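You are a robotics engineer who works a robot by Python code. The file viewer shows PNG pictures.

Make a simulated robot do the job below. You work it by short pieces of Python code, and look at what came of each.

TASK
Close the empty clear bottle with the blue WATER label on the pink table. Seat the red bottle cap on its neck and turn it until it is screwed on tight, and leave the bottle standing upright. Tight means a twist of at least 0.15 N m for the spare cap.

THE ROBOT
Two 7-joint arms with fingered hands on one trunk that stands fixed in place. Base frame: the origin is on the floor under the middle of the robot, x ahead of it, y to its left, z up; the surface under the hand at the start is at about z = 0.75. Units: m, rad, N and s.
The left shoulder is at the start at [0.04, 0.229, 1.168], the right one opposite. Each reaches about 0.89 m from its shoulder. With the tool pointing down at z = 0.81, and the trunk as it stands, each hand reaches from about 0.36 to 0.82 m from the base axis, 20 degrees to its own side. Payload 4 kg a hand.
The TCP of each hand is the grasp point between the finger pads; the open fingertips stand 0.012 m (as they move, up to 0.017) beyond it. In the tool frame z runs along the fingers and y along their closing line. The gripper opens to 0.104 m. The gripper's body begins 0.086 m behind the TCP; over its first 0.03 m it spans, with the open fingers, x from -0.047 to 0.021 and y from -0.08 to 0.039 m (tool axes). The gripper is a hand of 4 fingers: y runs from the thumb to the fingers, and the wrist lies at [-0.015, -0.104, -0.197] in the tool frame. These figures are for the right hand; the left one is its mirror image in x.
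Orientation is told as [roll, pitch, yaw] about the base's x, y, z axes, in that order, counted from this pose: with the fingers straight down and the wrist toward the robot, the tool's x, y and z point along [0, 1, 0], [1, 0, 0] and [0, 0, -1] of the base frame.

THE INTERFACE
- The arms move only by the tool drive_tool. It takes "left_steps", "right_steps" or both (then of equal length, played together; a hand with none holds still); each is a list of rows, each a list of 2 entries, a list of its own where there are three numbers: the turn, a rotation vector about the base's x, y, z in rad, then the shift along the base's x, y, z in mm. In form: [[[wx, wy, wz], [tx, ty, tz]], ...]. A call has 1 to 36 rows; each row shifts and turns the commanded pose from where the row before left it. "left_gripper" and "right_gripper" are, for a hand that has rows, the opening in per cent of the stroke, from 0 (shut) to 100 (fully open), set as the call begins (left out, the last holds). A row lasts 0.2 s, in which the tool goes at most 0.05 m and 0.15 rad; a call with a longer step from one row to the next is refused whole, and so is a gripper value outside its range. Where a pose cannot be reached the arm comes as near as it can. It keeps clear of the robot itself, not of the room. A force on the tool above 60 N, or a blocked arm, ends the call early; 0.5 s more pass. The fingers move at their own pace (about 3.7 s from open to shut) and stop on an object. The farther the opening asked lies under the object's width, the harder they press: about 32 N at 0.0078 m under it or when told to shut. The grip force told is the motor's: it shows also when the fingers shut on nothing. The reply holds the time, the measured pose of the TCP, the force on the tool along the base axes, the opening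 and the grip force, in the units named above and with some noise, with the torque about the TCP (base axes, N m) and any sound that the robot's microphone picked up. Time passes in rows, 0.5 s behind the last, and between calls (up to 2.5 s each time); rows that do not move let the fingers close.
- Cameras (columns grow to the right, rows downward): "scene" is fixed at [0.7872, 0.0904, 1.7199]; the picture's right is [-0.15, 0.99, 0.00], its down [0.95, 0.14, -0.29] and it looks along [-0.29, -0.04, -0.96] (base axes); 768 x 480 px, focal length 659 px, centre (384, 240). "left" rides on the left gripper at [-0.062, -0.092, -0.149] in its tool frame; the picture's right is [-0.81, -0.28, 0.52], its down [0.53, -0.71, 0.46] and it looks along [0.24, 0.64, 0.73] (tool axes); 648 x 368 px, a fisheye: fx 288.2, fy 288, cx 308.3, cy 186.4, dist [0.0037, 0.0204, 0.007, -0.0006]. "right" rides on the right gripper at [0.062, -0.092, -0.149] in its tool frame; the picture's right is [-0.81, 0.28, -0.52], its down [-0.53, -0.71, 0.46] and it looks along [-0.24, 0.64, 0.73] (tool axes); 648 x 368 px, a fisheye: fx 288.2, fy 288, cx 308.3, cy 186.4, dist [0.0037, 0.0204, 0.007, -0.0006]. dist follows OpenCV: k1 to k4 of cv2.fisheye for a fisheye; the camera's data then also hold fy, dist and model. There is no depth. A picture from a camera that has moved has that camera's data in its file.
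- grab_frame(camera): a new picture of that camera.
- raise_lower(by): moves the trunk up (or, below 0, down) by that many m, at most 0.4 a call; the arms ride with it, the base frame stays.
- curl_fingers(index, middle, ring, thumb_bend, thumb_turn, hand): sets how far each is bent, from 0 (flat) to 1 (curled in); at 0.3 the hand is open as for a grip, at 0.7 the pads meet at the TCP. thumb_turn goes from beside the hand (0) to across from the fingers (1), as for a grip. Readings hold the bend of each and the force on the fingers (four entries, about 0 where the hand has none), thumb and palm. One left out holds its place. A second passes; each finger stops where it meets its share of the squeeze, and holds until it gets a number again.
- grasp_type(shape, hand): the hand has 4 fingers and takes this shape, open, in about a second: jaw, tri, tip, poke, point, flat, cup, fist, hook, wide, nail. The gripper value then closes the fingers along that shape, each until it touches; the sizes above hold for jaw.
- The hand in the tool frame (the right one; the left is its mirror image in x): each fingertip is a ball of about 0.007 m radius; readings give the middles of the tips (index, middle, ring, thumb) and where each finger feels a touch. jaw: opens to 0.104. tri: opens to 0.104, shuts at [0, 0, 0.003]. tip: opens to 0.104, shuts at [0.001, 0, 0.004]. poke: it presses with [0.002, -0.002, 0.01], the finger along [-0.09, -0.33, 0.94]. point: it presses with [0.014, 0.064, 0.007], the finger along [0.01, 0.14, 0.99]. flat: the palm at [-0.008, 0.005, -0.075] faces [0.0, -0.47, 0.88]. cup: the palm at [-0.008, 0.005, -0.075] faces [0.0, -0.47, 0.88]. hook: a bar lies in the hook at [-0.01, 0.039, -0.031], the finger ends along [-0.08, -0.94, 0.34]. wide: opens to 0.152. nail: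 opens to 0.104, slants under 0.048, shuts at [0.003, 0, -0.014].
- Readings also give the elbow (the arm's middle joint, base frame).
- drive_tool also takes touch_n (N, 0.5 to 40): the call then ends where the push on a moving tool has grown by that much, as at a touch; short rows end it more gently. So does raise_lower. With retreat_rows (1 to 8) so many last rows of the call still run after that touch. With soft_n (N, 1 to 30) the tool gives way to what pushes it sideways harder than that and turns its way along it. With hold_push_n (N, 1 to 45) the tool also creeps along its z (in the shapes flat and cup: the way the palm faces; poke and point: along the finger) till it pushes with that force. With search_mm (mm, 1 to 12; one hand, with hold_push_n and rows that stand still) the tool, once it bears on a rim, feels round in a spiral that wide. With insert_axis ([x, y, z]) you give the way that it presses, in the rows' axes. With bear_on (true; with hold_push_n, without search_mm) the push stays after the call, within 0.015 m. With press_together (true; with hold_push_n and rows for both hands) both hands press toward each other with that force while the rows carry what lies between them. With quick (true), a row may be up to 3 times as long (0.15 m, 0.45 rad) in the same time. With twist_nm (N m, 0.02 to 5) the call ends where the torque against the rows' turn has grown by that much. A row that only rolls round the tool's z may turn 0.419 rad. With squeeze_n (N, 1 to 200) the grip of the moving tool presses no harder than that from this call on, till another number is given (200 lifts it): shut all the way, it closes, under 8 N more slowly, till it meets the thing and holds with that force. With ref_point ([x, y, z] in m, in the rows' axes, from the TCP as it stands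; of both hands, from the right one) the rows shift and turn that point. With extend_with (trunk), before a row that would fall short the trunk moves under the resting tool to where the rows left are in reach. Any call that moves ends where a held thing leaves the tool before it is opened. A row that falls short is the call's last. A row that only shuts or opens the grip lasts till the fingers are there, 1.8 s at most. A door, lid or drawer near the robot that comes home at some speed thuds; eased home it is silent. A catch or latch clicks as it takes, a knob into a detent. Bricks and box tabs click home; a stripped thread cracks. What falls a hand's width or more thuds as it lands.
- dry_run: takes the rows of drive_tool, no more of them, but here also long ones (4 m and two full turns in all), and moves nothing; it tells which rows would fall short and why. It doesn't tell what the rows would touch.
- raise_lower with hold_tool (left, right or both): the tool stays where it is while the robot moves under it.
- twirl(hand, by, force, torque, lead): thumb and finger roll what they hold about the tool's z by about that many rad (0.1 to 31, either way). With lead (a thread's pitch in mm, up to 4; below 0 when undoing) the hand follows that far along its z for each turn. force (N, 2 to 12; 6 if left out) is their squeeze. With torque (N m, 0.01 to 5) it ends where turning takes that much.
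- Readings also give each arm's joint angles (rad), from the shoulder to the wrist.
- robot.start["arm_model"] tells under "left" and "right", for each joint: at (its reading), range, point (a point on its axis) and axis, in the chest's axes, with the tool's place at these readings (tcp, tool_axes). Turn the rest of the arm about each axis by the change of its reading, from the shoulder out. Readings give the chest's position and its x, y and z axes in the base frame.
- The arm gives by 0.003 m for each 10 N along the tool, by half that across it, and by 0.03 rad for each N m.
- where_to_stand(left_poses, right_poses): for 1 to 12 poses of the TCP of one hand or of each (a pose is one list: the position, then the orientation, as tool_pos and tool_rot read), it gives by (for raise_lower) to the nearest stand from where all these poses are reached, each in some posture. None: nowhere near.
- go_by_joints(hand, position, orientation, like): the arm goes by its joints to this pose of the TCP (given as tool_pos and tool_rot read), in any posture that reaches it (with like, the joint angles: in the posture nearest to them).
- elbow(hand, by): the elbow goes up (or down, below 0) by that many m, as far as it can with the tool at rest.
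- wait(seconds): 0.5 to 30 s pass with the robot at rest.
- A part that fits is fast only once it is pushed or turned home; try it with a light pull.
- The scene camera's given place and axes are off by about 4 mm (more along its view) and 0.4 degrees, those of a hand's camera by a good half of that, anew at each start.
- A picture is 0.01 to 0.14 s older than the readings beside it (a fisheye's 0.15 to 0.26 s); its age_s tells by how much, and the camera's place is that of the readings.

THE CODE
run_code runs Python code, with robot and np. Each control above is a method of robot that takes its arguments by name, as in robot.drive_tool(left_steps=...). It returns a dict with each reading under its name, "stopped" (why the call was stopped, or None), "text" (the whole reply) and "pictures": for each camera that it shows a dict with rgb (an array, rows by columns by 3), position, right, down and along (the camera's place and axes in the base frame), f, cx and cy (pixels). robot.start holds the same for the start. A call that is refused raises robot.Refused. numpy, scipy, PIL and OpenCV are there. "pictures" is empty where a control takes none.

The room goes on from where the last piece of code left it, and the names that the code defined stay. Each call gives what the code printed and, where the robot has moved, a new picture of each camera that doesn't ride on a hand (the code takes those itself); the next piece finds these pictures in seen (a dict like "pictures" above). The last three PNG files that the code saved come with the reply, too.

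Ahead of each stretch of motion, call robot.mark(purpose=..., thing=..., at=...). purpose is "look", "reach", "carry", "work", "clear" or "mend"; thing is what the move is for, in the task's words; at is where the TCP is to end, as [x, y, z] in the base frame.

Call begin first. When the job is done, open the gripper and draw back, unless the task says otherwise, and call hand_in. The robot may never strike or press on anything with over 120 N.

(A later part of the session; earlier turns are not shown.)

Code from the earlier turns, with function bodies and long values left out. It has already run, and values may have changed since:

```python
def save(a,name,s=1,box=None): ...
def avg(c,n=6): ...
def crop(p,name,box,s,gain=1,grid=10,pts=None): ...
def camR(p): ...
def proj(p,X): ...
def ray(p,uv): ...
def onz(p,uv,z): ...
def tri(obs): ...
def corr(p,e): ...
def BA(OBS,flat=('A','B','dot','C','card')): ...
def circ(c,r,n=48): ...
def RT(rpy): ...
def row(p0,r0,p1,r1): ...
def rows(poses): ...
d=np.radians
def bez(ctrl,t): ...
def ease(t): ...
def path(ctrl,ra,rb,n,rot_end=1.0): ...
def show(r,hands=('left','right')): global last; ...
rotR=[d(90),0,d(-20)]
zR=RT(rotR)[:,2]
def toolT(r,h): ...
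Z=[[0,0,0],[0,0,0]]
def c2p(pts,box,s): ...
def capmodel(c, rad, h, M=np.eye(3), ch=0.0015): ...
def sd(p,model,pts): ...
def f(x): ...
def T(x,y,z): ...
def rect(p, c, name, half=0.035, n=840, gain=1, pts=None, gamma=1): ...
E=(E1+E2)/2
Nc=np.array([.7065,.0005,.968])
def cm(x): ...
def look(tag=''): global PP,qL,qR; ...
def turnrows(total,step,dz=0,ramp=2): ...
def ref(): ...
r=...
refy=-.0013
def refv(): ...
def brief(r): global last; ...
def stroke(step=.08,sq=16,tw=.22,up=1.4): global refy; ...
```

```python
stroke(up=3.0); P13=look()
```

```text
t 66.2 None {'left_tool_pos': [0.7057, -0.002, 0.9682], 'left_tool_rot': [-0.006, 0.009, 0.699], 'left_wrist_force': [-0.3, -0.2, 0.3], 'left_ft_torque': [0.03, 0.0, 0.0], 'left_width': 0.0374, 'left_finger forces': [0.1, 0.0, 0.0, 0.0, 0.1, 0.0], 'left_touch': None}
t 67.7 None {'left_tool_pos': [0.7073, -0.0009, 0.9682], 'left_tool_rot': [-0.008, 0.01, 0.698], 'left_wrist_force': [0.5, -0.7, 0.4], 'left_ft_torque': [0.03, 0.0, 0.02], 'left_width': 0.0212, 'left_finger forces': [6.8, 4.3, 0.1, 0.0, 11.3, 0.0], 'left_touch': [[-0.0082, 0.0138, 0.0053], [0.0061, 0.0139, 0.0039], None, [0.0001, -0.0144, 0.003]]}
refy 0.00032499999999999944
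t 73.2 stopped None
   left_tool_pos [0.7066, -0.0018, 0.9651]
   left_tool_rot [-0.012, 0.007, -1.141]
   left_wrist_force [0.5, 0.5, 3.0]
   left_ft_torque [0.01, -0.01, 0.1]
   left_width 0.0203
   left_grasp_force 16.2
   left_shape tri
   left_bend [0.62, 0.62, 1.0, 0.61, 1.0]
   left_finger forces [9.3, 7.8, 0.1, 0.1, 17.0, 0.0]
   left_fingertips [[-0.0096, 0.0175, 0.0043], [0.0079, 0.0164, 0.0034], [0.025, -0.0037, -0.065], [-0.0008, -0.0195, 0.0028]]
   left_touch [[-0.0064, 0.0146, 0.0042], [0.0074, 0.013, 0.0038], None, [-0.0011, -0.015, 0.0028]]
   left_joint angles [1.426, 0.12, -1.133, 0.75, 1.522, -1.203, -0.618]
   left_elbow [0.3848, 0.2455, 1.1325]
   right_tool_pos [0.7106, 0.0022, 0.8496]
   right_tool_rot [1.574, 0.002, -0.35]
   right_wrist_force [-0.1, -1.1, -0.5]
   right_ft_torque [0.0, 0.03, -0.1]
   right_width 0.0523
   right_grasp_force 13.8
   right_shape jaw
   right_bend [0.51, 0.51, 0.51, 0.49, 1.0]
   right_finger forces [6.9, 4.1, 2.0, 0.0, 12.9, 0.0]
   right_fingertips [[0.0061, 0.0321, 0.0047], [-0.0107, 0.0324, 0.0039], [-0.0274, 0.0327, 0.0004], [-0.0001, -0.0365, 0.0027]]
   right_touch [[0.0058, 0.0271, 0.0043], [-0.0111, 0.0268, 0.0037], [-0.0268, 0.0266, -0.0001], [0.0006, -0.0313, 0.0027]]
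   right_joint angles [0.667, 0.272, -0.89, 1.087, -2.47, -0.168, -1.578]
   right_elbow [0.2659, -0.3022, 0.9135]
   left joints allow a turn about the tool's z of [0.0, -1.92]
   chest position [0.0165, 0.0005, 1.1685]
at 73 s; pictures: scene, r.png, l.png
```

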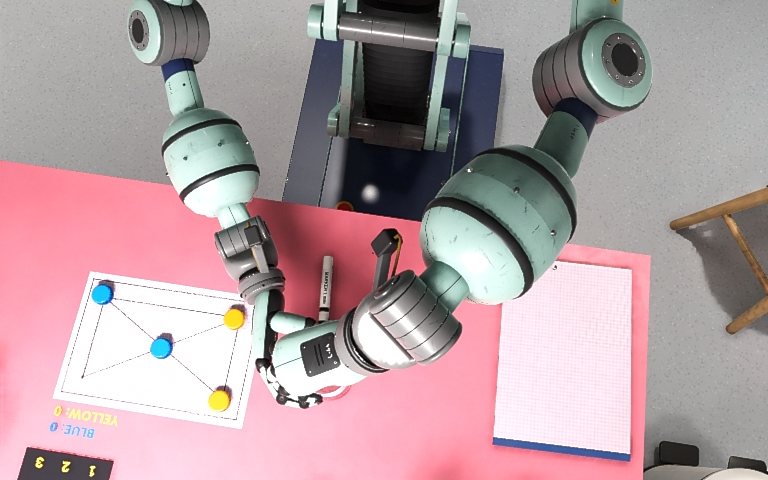

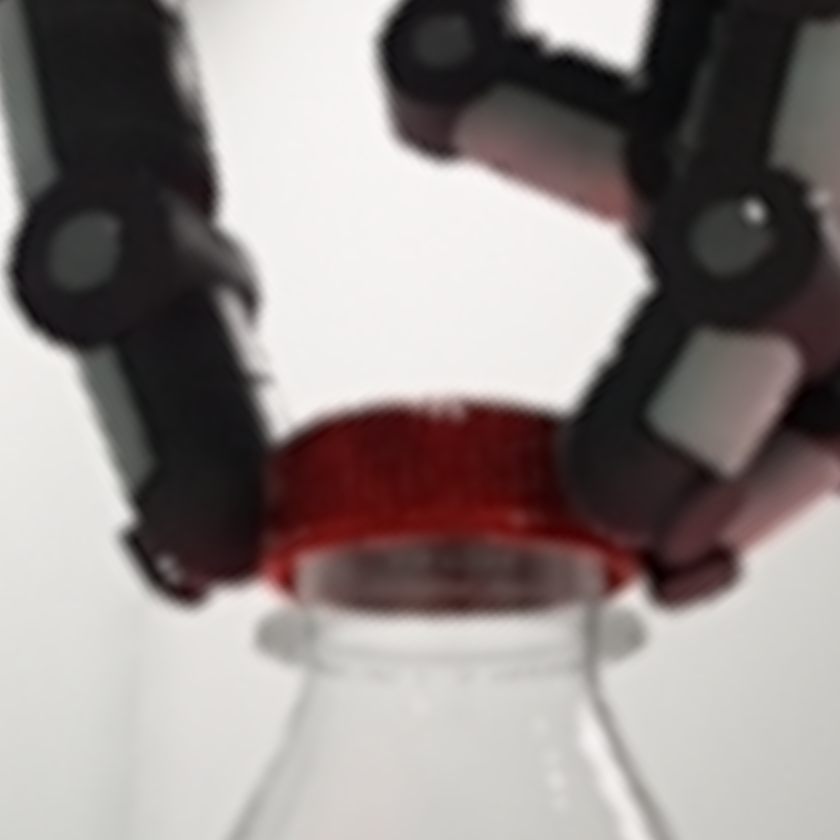

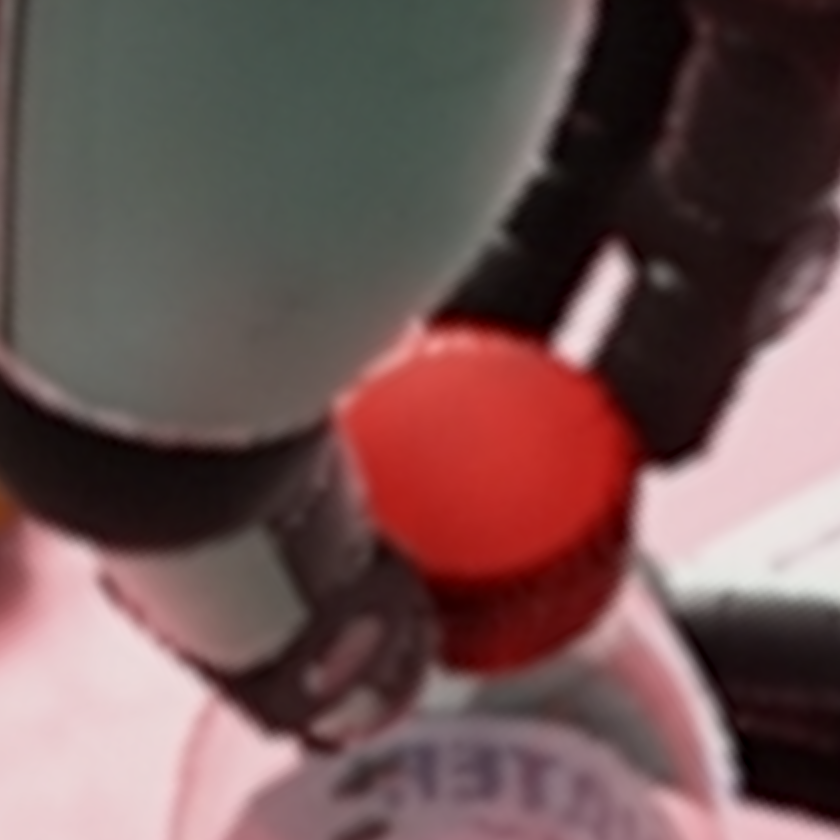

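```python
brief(robot.drive_tool(left_steps=[Z]+turnrows(d(75),.25,2.8),left_gripper=37,ref_point=refv()))
brief(robot.drive_tool(left_steps=[Z],left_gripper=0,squeeze_n=22))
r=robot.drive_tool(left_steps=turnrows(-d(75),.045),hold_push_n=3,twist_nm=.25,ref_point=refv()); show(r)
P14=look()
a=np.hstack([P13['right']['rgb'][150:300,230:350],P14['right']['rgb'][150:300,230:350]]); save(np.clip(a*1.4,0,255),'b.png',5)
```

```text
t 76.4 None {'left_tool_pos': [0.7062, -0.0012, 0.9656], 'left_tool_rot': [-0.01, 0.007, 0.168], 'left_wrist_force': [0.0, -0.1, 0.0], 'left_ft_torque': [-0.03, 0.01, -0.01], 'left_width': 0.0391, 'left_finger forces': [0.0, 0.0, 0.1, 0.0, 0.0, 0.0], 'left_touch': None}
t 78.1 None {'left_tool_pos': [0.7061, -0.0011, 0.9657], 'left_tool_rot': [-0.01, 0.007, 0.166], 'left_wrist_force': [0.2, -0.4, -0.4], 'left_ft_torque': [-0.04, 0.03, 0.01], 'left_width': 0.0237, 'left_finger forces': [6.2, 6.4, 0.0, 0.1, 13.0, 0.1], 'left_touch': [[-0.0083, 0.0131, 0.0043], [0.0067, 0.0136, 0.0034], None, [0.0, -0.0156, 0.0036]]}
t 84.3 stopped stopped in row 17 (left hand): the torque grew by the amount asked; the commanded pose is now the measured one
   left_tool_pos [0.7065, -0.0007, 0.9665]
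   left_tool_rot [-0.01, 0.007, -0.433]
   left_wrist_force [0.7, -0.3, 0.8]
   left_ft_torque [0.0, -0.07, 0.27]
   left_width 0.0217
   left_grasp_force 22.3
   left_shape tri
   left_bend [0.62, 0.63, 1.0, 0.6, 1.0]
   left_finger forces [8.5, 12.8, 0.0, 0.0, 19.1, 0.0]
   left_fingertips [[-0.0093, 0.0173, 0.0028], [0.0101, 0.0152, 0.0033], [0.0257, -0.004, -0.0656], [0.0014, -0.0193, 0.0019]]
   left_touch [[-0.0069, 0.015, 0.0027], [0.0069, 0.0132, 0.0059], None, [-0.0006, -0.0145, 0.0014]]
   left_joint angles [1.422, 0.225, -1.278, 1.136, 1.045, -1.15, 0.473]
   left_elbow [0.3785, 0.2782, 1.1276]
   right_tool_pos [0.7127, 0.0006, 0.8489]
   right_tool_rot [1.57, -0.003, -0.364]
   right_wrist_force [-0.3, 1.3, -0.8]
   right_ft_torque [-0.08, -0.03, -0.26]
   right_width 0.0521
   right_grasp_force 13.9
   right_shape jaw
   right_bend [0.51, 0.51, 0.51, 0.49, 1.0]
   right_finger forces [6.7, 3.8, 2.6, 0.1, 13.9, 0.1]
   right_fingertips [[0.0061, 0.0321, 0.0047], [-0.0107, 0.0324, 0.0039], [-0.0264, 0.0321, 0.0001], [-0.0001, -0.0365, 0.0027]]
   right_touch [[0.0064, 0.0271, 0.0047], [-0.0117, 0.027, 0.0042], [-0.0279, 0.0268, 0.0005], [0.0005, -0.0319, 0.0038]]
   right_joint angles [0.649, 0.262, -0.853, 1.098, -2.475, -0.148, -1.607]
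   right_elbow [0.2597, -0.293, 0.9085]
   left joints allow a turn about the tool's z of [0.698, -1.222]
   chest position [0.0168, 0.0005, 1.1681]
   stopped in row 17 (left hand) the torque grew by the amount asked; the commanded pose is now the measured one
at 84 s; pictures: scene, r.png, l.png, b.png
```

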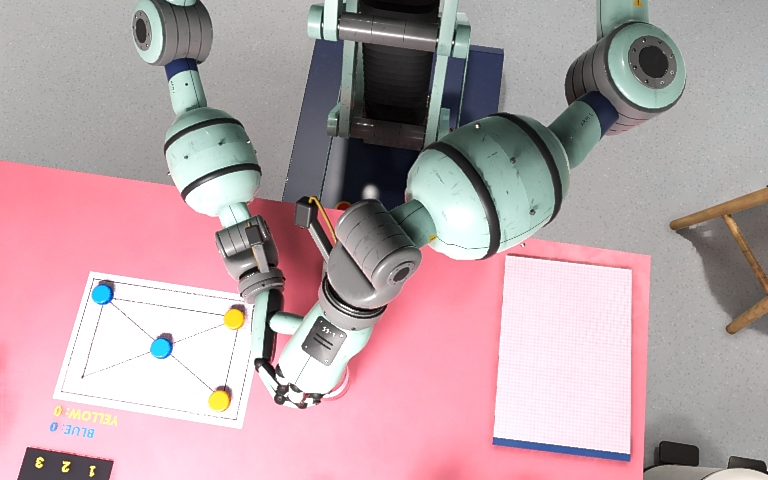

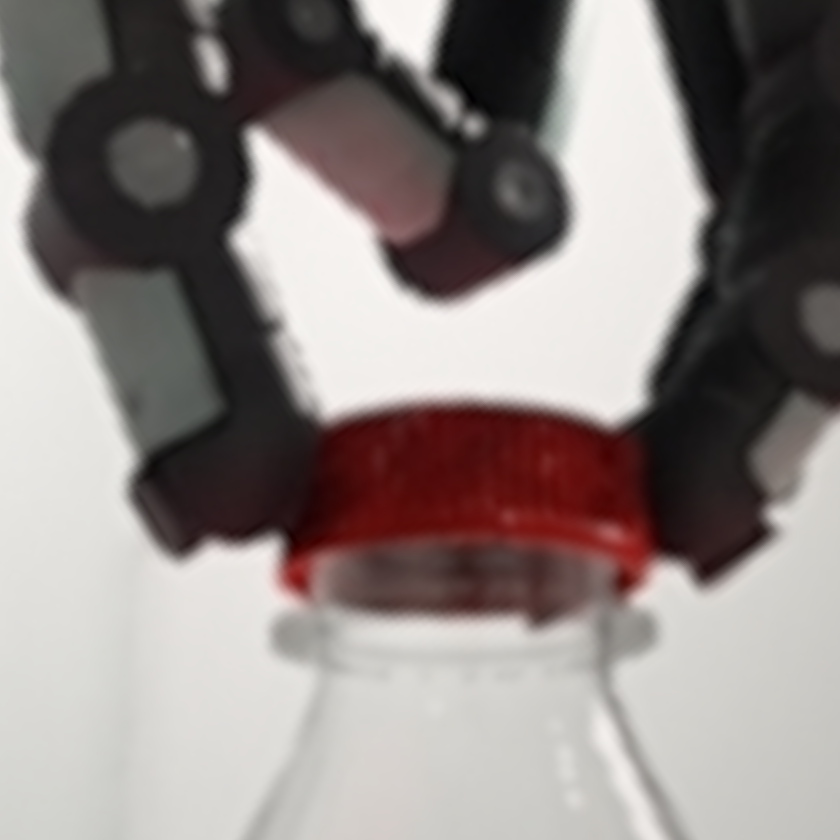

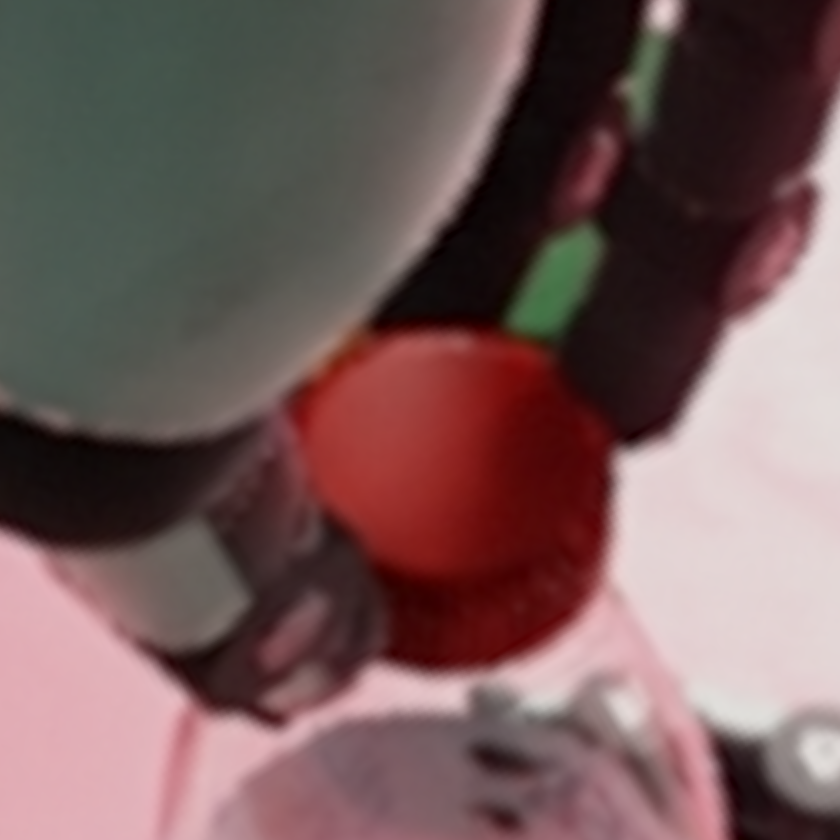

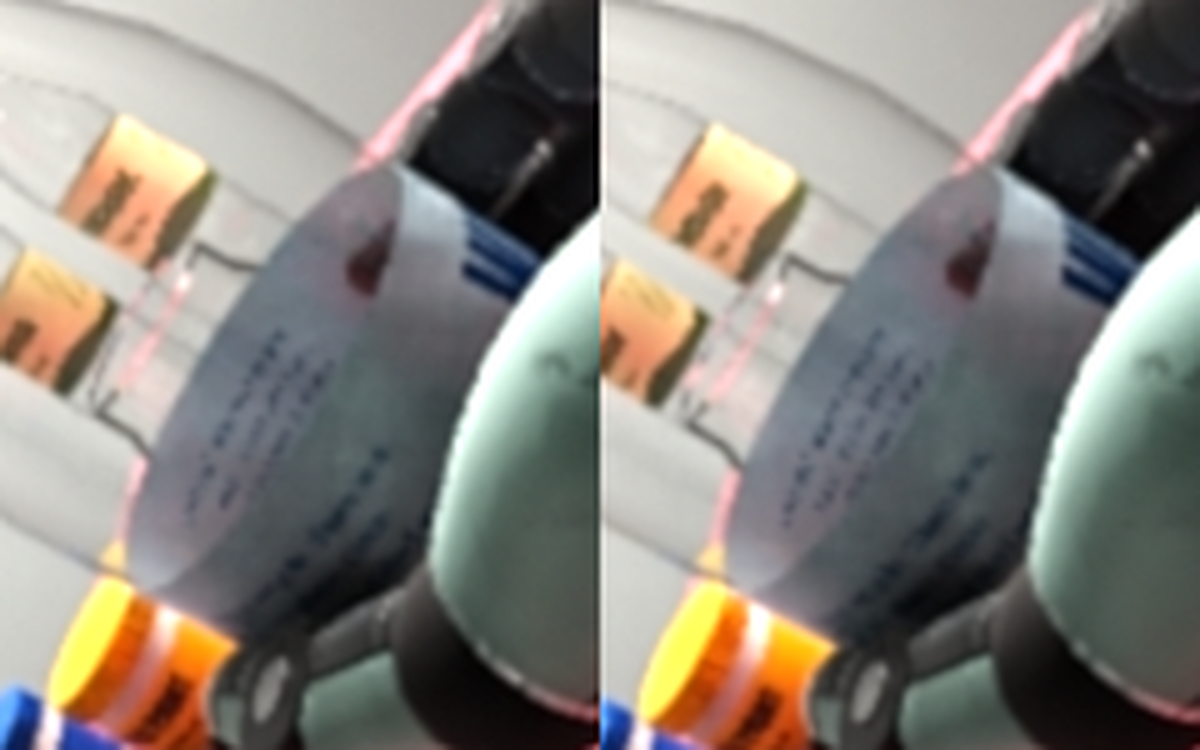

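```python
p0=np.array(last['left_tool_pos']); pe=np.array([.60,.17,1.08])
robot.mark(purpose='clear',thing='red bottle cap',at=pe.tolist())
rw=rows(path([p0,p0+[0,0,.05],p0+[0,0,.11],pe],last['left_tool_rot'],[0,0,-.3],13))
print(max(np.linalg.norm(b) for a,b in rw))
r=robot.drive_tool(left_steps=[Z]+rw,left_gripper=58); show(r)
P15={c:avg(c,3) for c in ['left','right']}
rect(corr(P15['right'],E[2]),Nc,'r.png',gamma=.8); _=rect(corr(P15['right'],E[2]),[.7065,.0005,.911],'b.png',half=.2,n=900)
```

```text
37.22590271437681
t 89.0 stopped None
   left_tool_pos [0.6001, 0.1701, 1.0783]
   left_tool_rot [0.009, 0.001, -0.306]
   left_wrist_force [0.6, -0.3, -0.5]
   left_ft_torque [-0.01, 0.01, 0.04]
   left_width 0.0582
   left_grasp_force 0.0
   left_shape tri
   left_bend [0.47, 0.47, 0.95, 0.5, 1.0]
   left_finger forces [0.0, 0.0, 0.1, 0.0, 0.0, 0.1]
   left_fingertips [[-0.0089, 0.0369, 0.004], [0.0089, 0.037, 0.0037], [0.0252, -0.0067, -0.0563], [-0.0001, -0.0379, 0.002]]
   left_joint angles [1.496, 0.761, -1.126, 1.787, 1.176, -1.454, 0.649]
   left_elbow [0.3084, 0.4489, 1.163]
   right_tool_pos [0.7112, 0.0017, 0.8495]
   right_tool_rot [1.573, 0.0, -0.357]
   right_wrist_force [0.0, -0.8, 0.2]
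   right_ft_torque [-0.01, 0.0, 0.02]
   right_width 0.0518
   right_grasp_force 13.9
   right_shape jaw
   right_bend [0.51, 0.5, 0.51, 0.49, 1.0]
   right_finger forces [6.8, 3.7, 3.2, 0.0, 13.8, 0.0]
   right_fingertips [[0.0061, 0.0321, 0.0047], [-0.0106, 0.0333, 0.0043], [-0.0275, 0.0338, -0.0006], [-0.0005, -0.036, 0.0021]]
   right_touch [[0.0059, 0.0268, 0.0039], [-0.0114, 0.028, 0.0041], [-0.0274, 0.0278, -0.0002], [0.0008, -0.0311, 0.0026]]
   right_joint angles [0.66, 0.267, -0.876, 1.089, -2.471, -0.161, -1.59]
   right_elbow [0.2625, -0.2977, 0.9132]
   left joints allow a turn about the tool's z of [1.92, -2.618]
   chest position [0.0168, 0.0007, 1.1684]
at 89 s; pictures: scene, r.png, b.png
```

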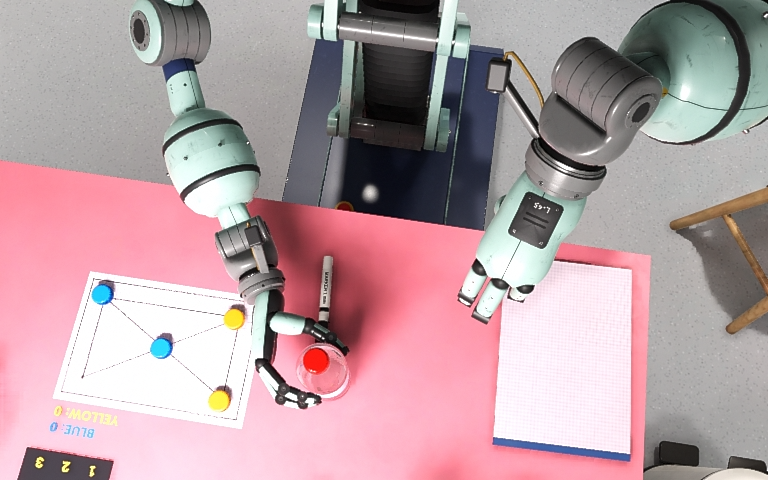

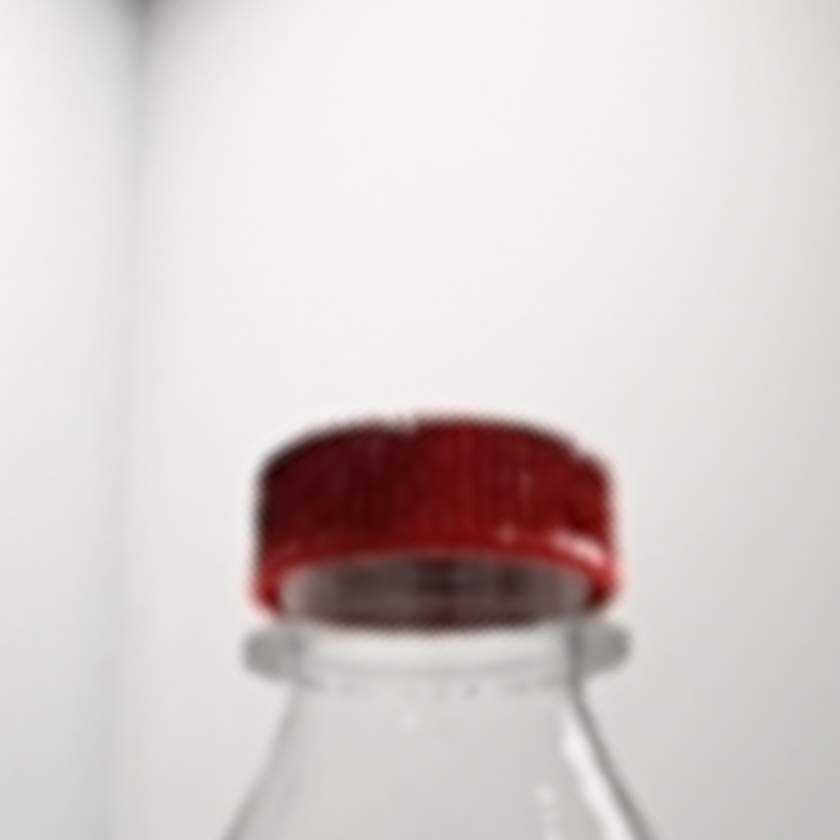

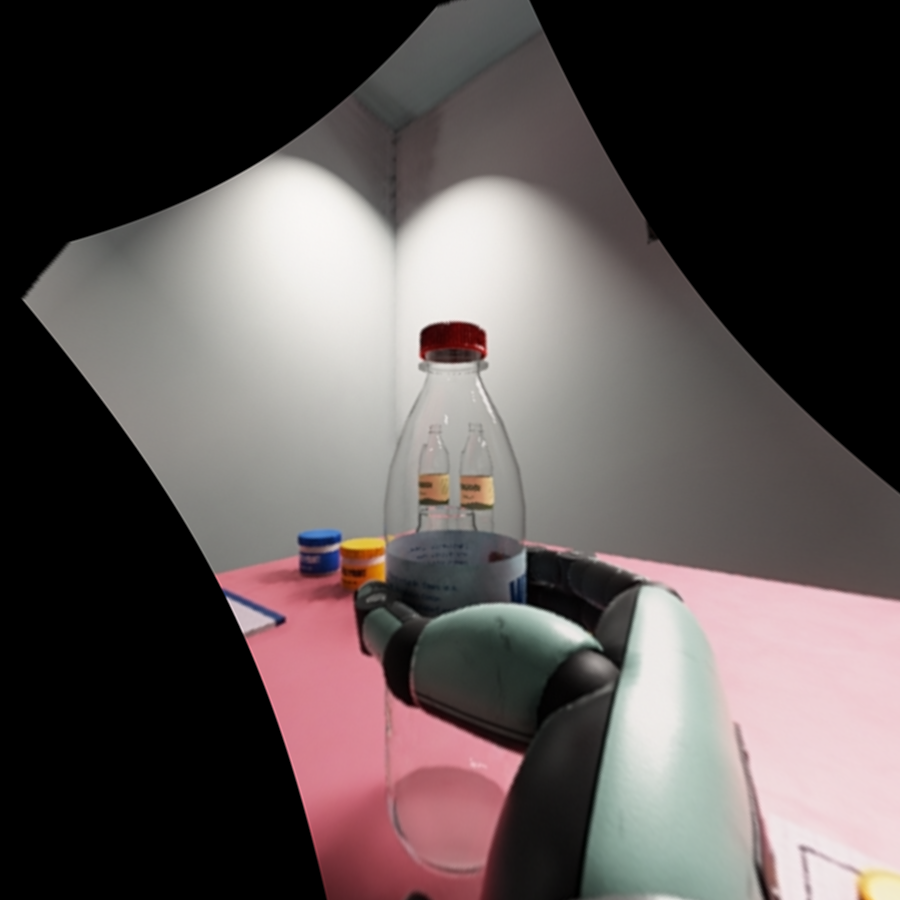

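```python
p0=np.array(last['right_tool_pos']); pe=p0-.15*zR+[-.02,0,.08]
rw=rows(path([p0,p0-.09*zR,pe],rotR,rotR,11))
t=robot.dry_run(right_steps=rw); print(t['text'])
assert 'every row is in reach' in t['text']
robot.mark(purpose='clear',thing='clear bottle with the blue WATER label',at=pe.tolist())
r=robot.drive_tool(right_steps=[Z]+rw,right_gripper=100); show(r)
P16={c:avg(c,3) for c in ['left','right','scene']}
crop(P16['right'],'r.png',(0,0,648,368),2,1,0); crop(P16['left'],'l.png',(0,0,648,368),2,1.4,0)
```

```text
every row is in reach
right fingertips at the last pose, as now bent (base frame): [[0.671, -0.146, 0.937], [0.672, -0.146, 0.921], [0.67, -0.15, 0.903], [0.607, -0.123, 0.931]]
t 93.7 stopped None
   left_tool_pos [0.6, 0.1698, 1.0785]
   left_tool_rot [0.011, 0.001, -0.306]
   left_wrist_force [0.2, -0.1, -1.1]
   left_ft_torque [-0.04, 0.01, -0.02]
   left_width 0.0582
   left_grasp_force 0.0
   left_shape tri
   left_bend [0.47, 0.47, 0.95, 0.5, 1.0]
   left_finger forces [0.0, 0.0, 0.0, 0.0, 0.0, 0.0]
   left_fingertips [[-0.0089, 0.0369, 0.004], [0.0089, 0.037, 0.0037], [0.0252, -0.0067, -0.0563], [-0.0001, -0.0379, 0.002]]
   left_joint angles [1.496, 0.759, -1.127, 1.787, 1.176, -1.454, 0.648]
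   left_elbow [0.3086, 0.4437, 1.1612]
   right_tool_pos [0.6391, -0.1391, 0.9312]
   right_tool_rot [1.571, 0.002, -0.357]
   right_wrist_force [0.4, 0.9, -0.6]
   right_ft_torque [-0.01, 0.0, 0.0]
   right_width 0.1013
   right_grasp_force 0.1
   right_shape jaw
   right_bend [0.31, 0.3, 0.3, 0.32, 0.97]
   right_finger forces [0.0, 0.1, 0.1, 0.0, 0.1, 0.1]
   right_fingertips [[0.0065, 0.0575, 0.0036], [-0.0112, 0.0584, 0.0049], [-0.0274, 0.0599, -0.0003], [-0.0001, -0.0602, 0.0022]]
   right_joint angles [0.459, 0.712, -0.689, 1.662, -2.374, 0.019, -1.52]
   right_elbow [0.1837, -0.4399, 0.9348]
   right joints allow a turn about the tool's z of [2.793, -1.745]
   chest position [0.0165, 0.0006, 1.1684]
at 94 s; pictures: scene, r.png, l.png
```

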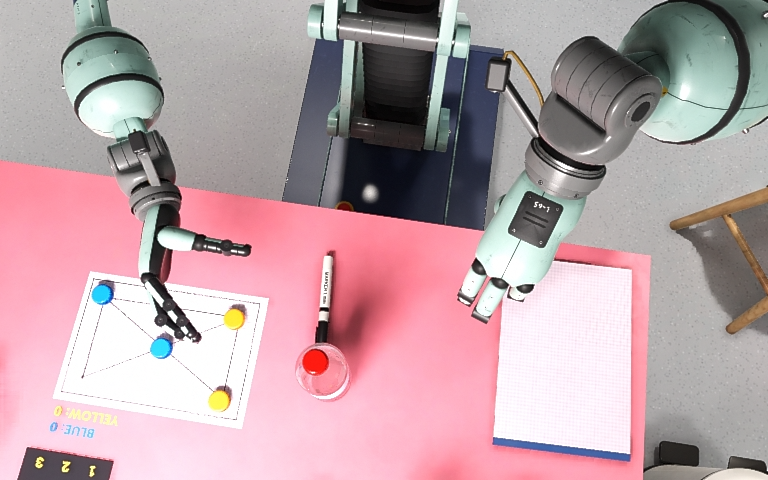

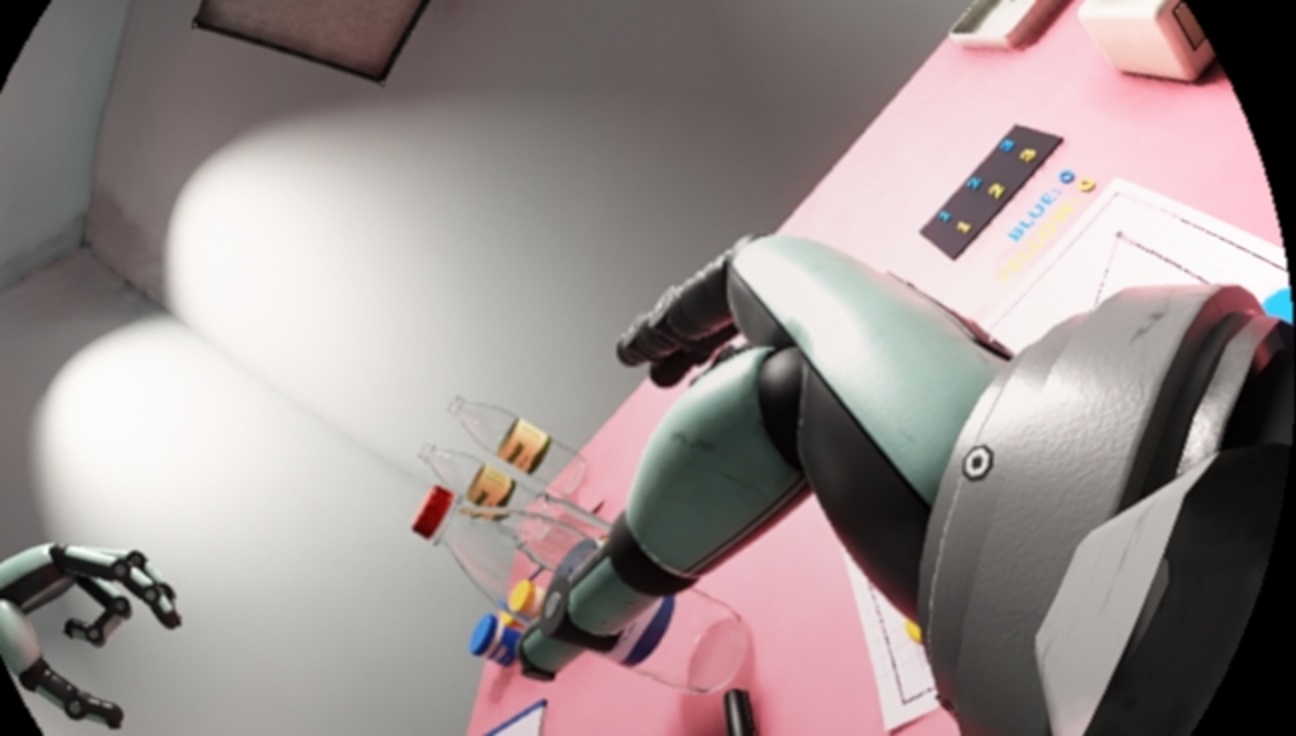

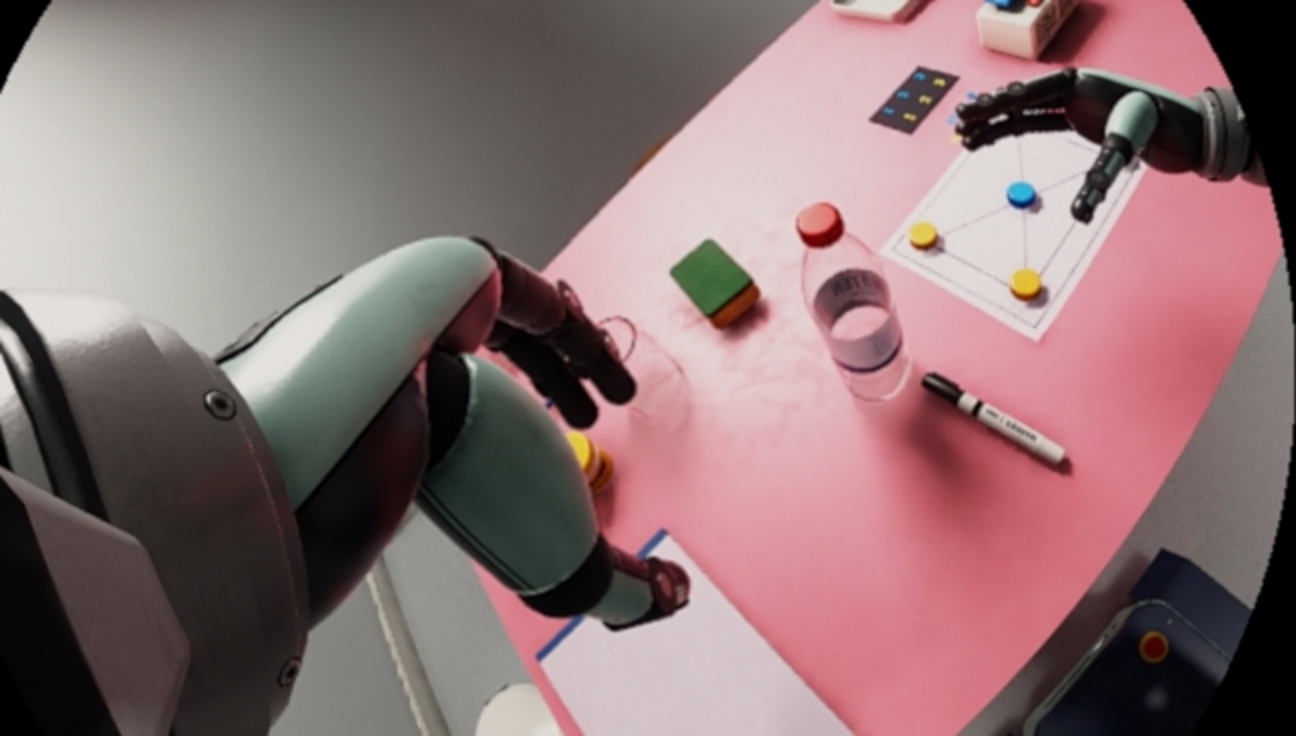

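Request:
hand_in()

```text
Handed in.
```

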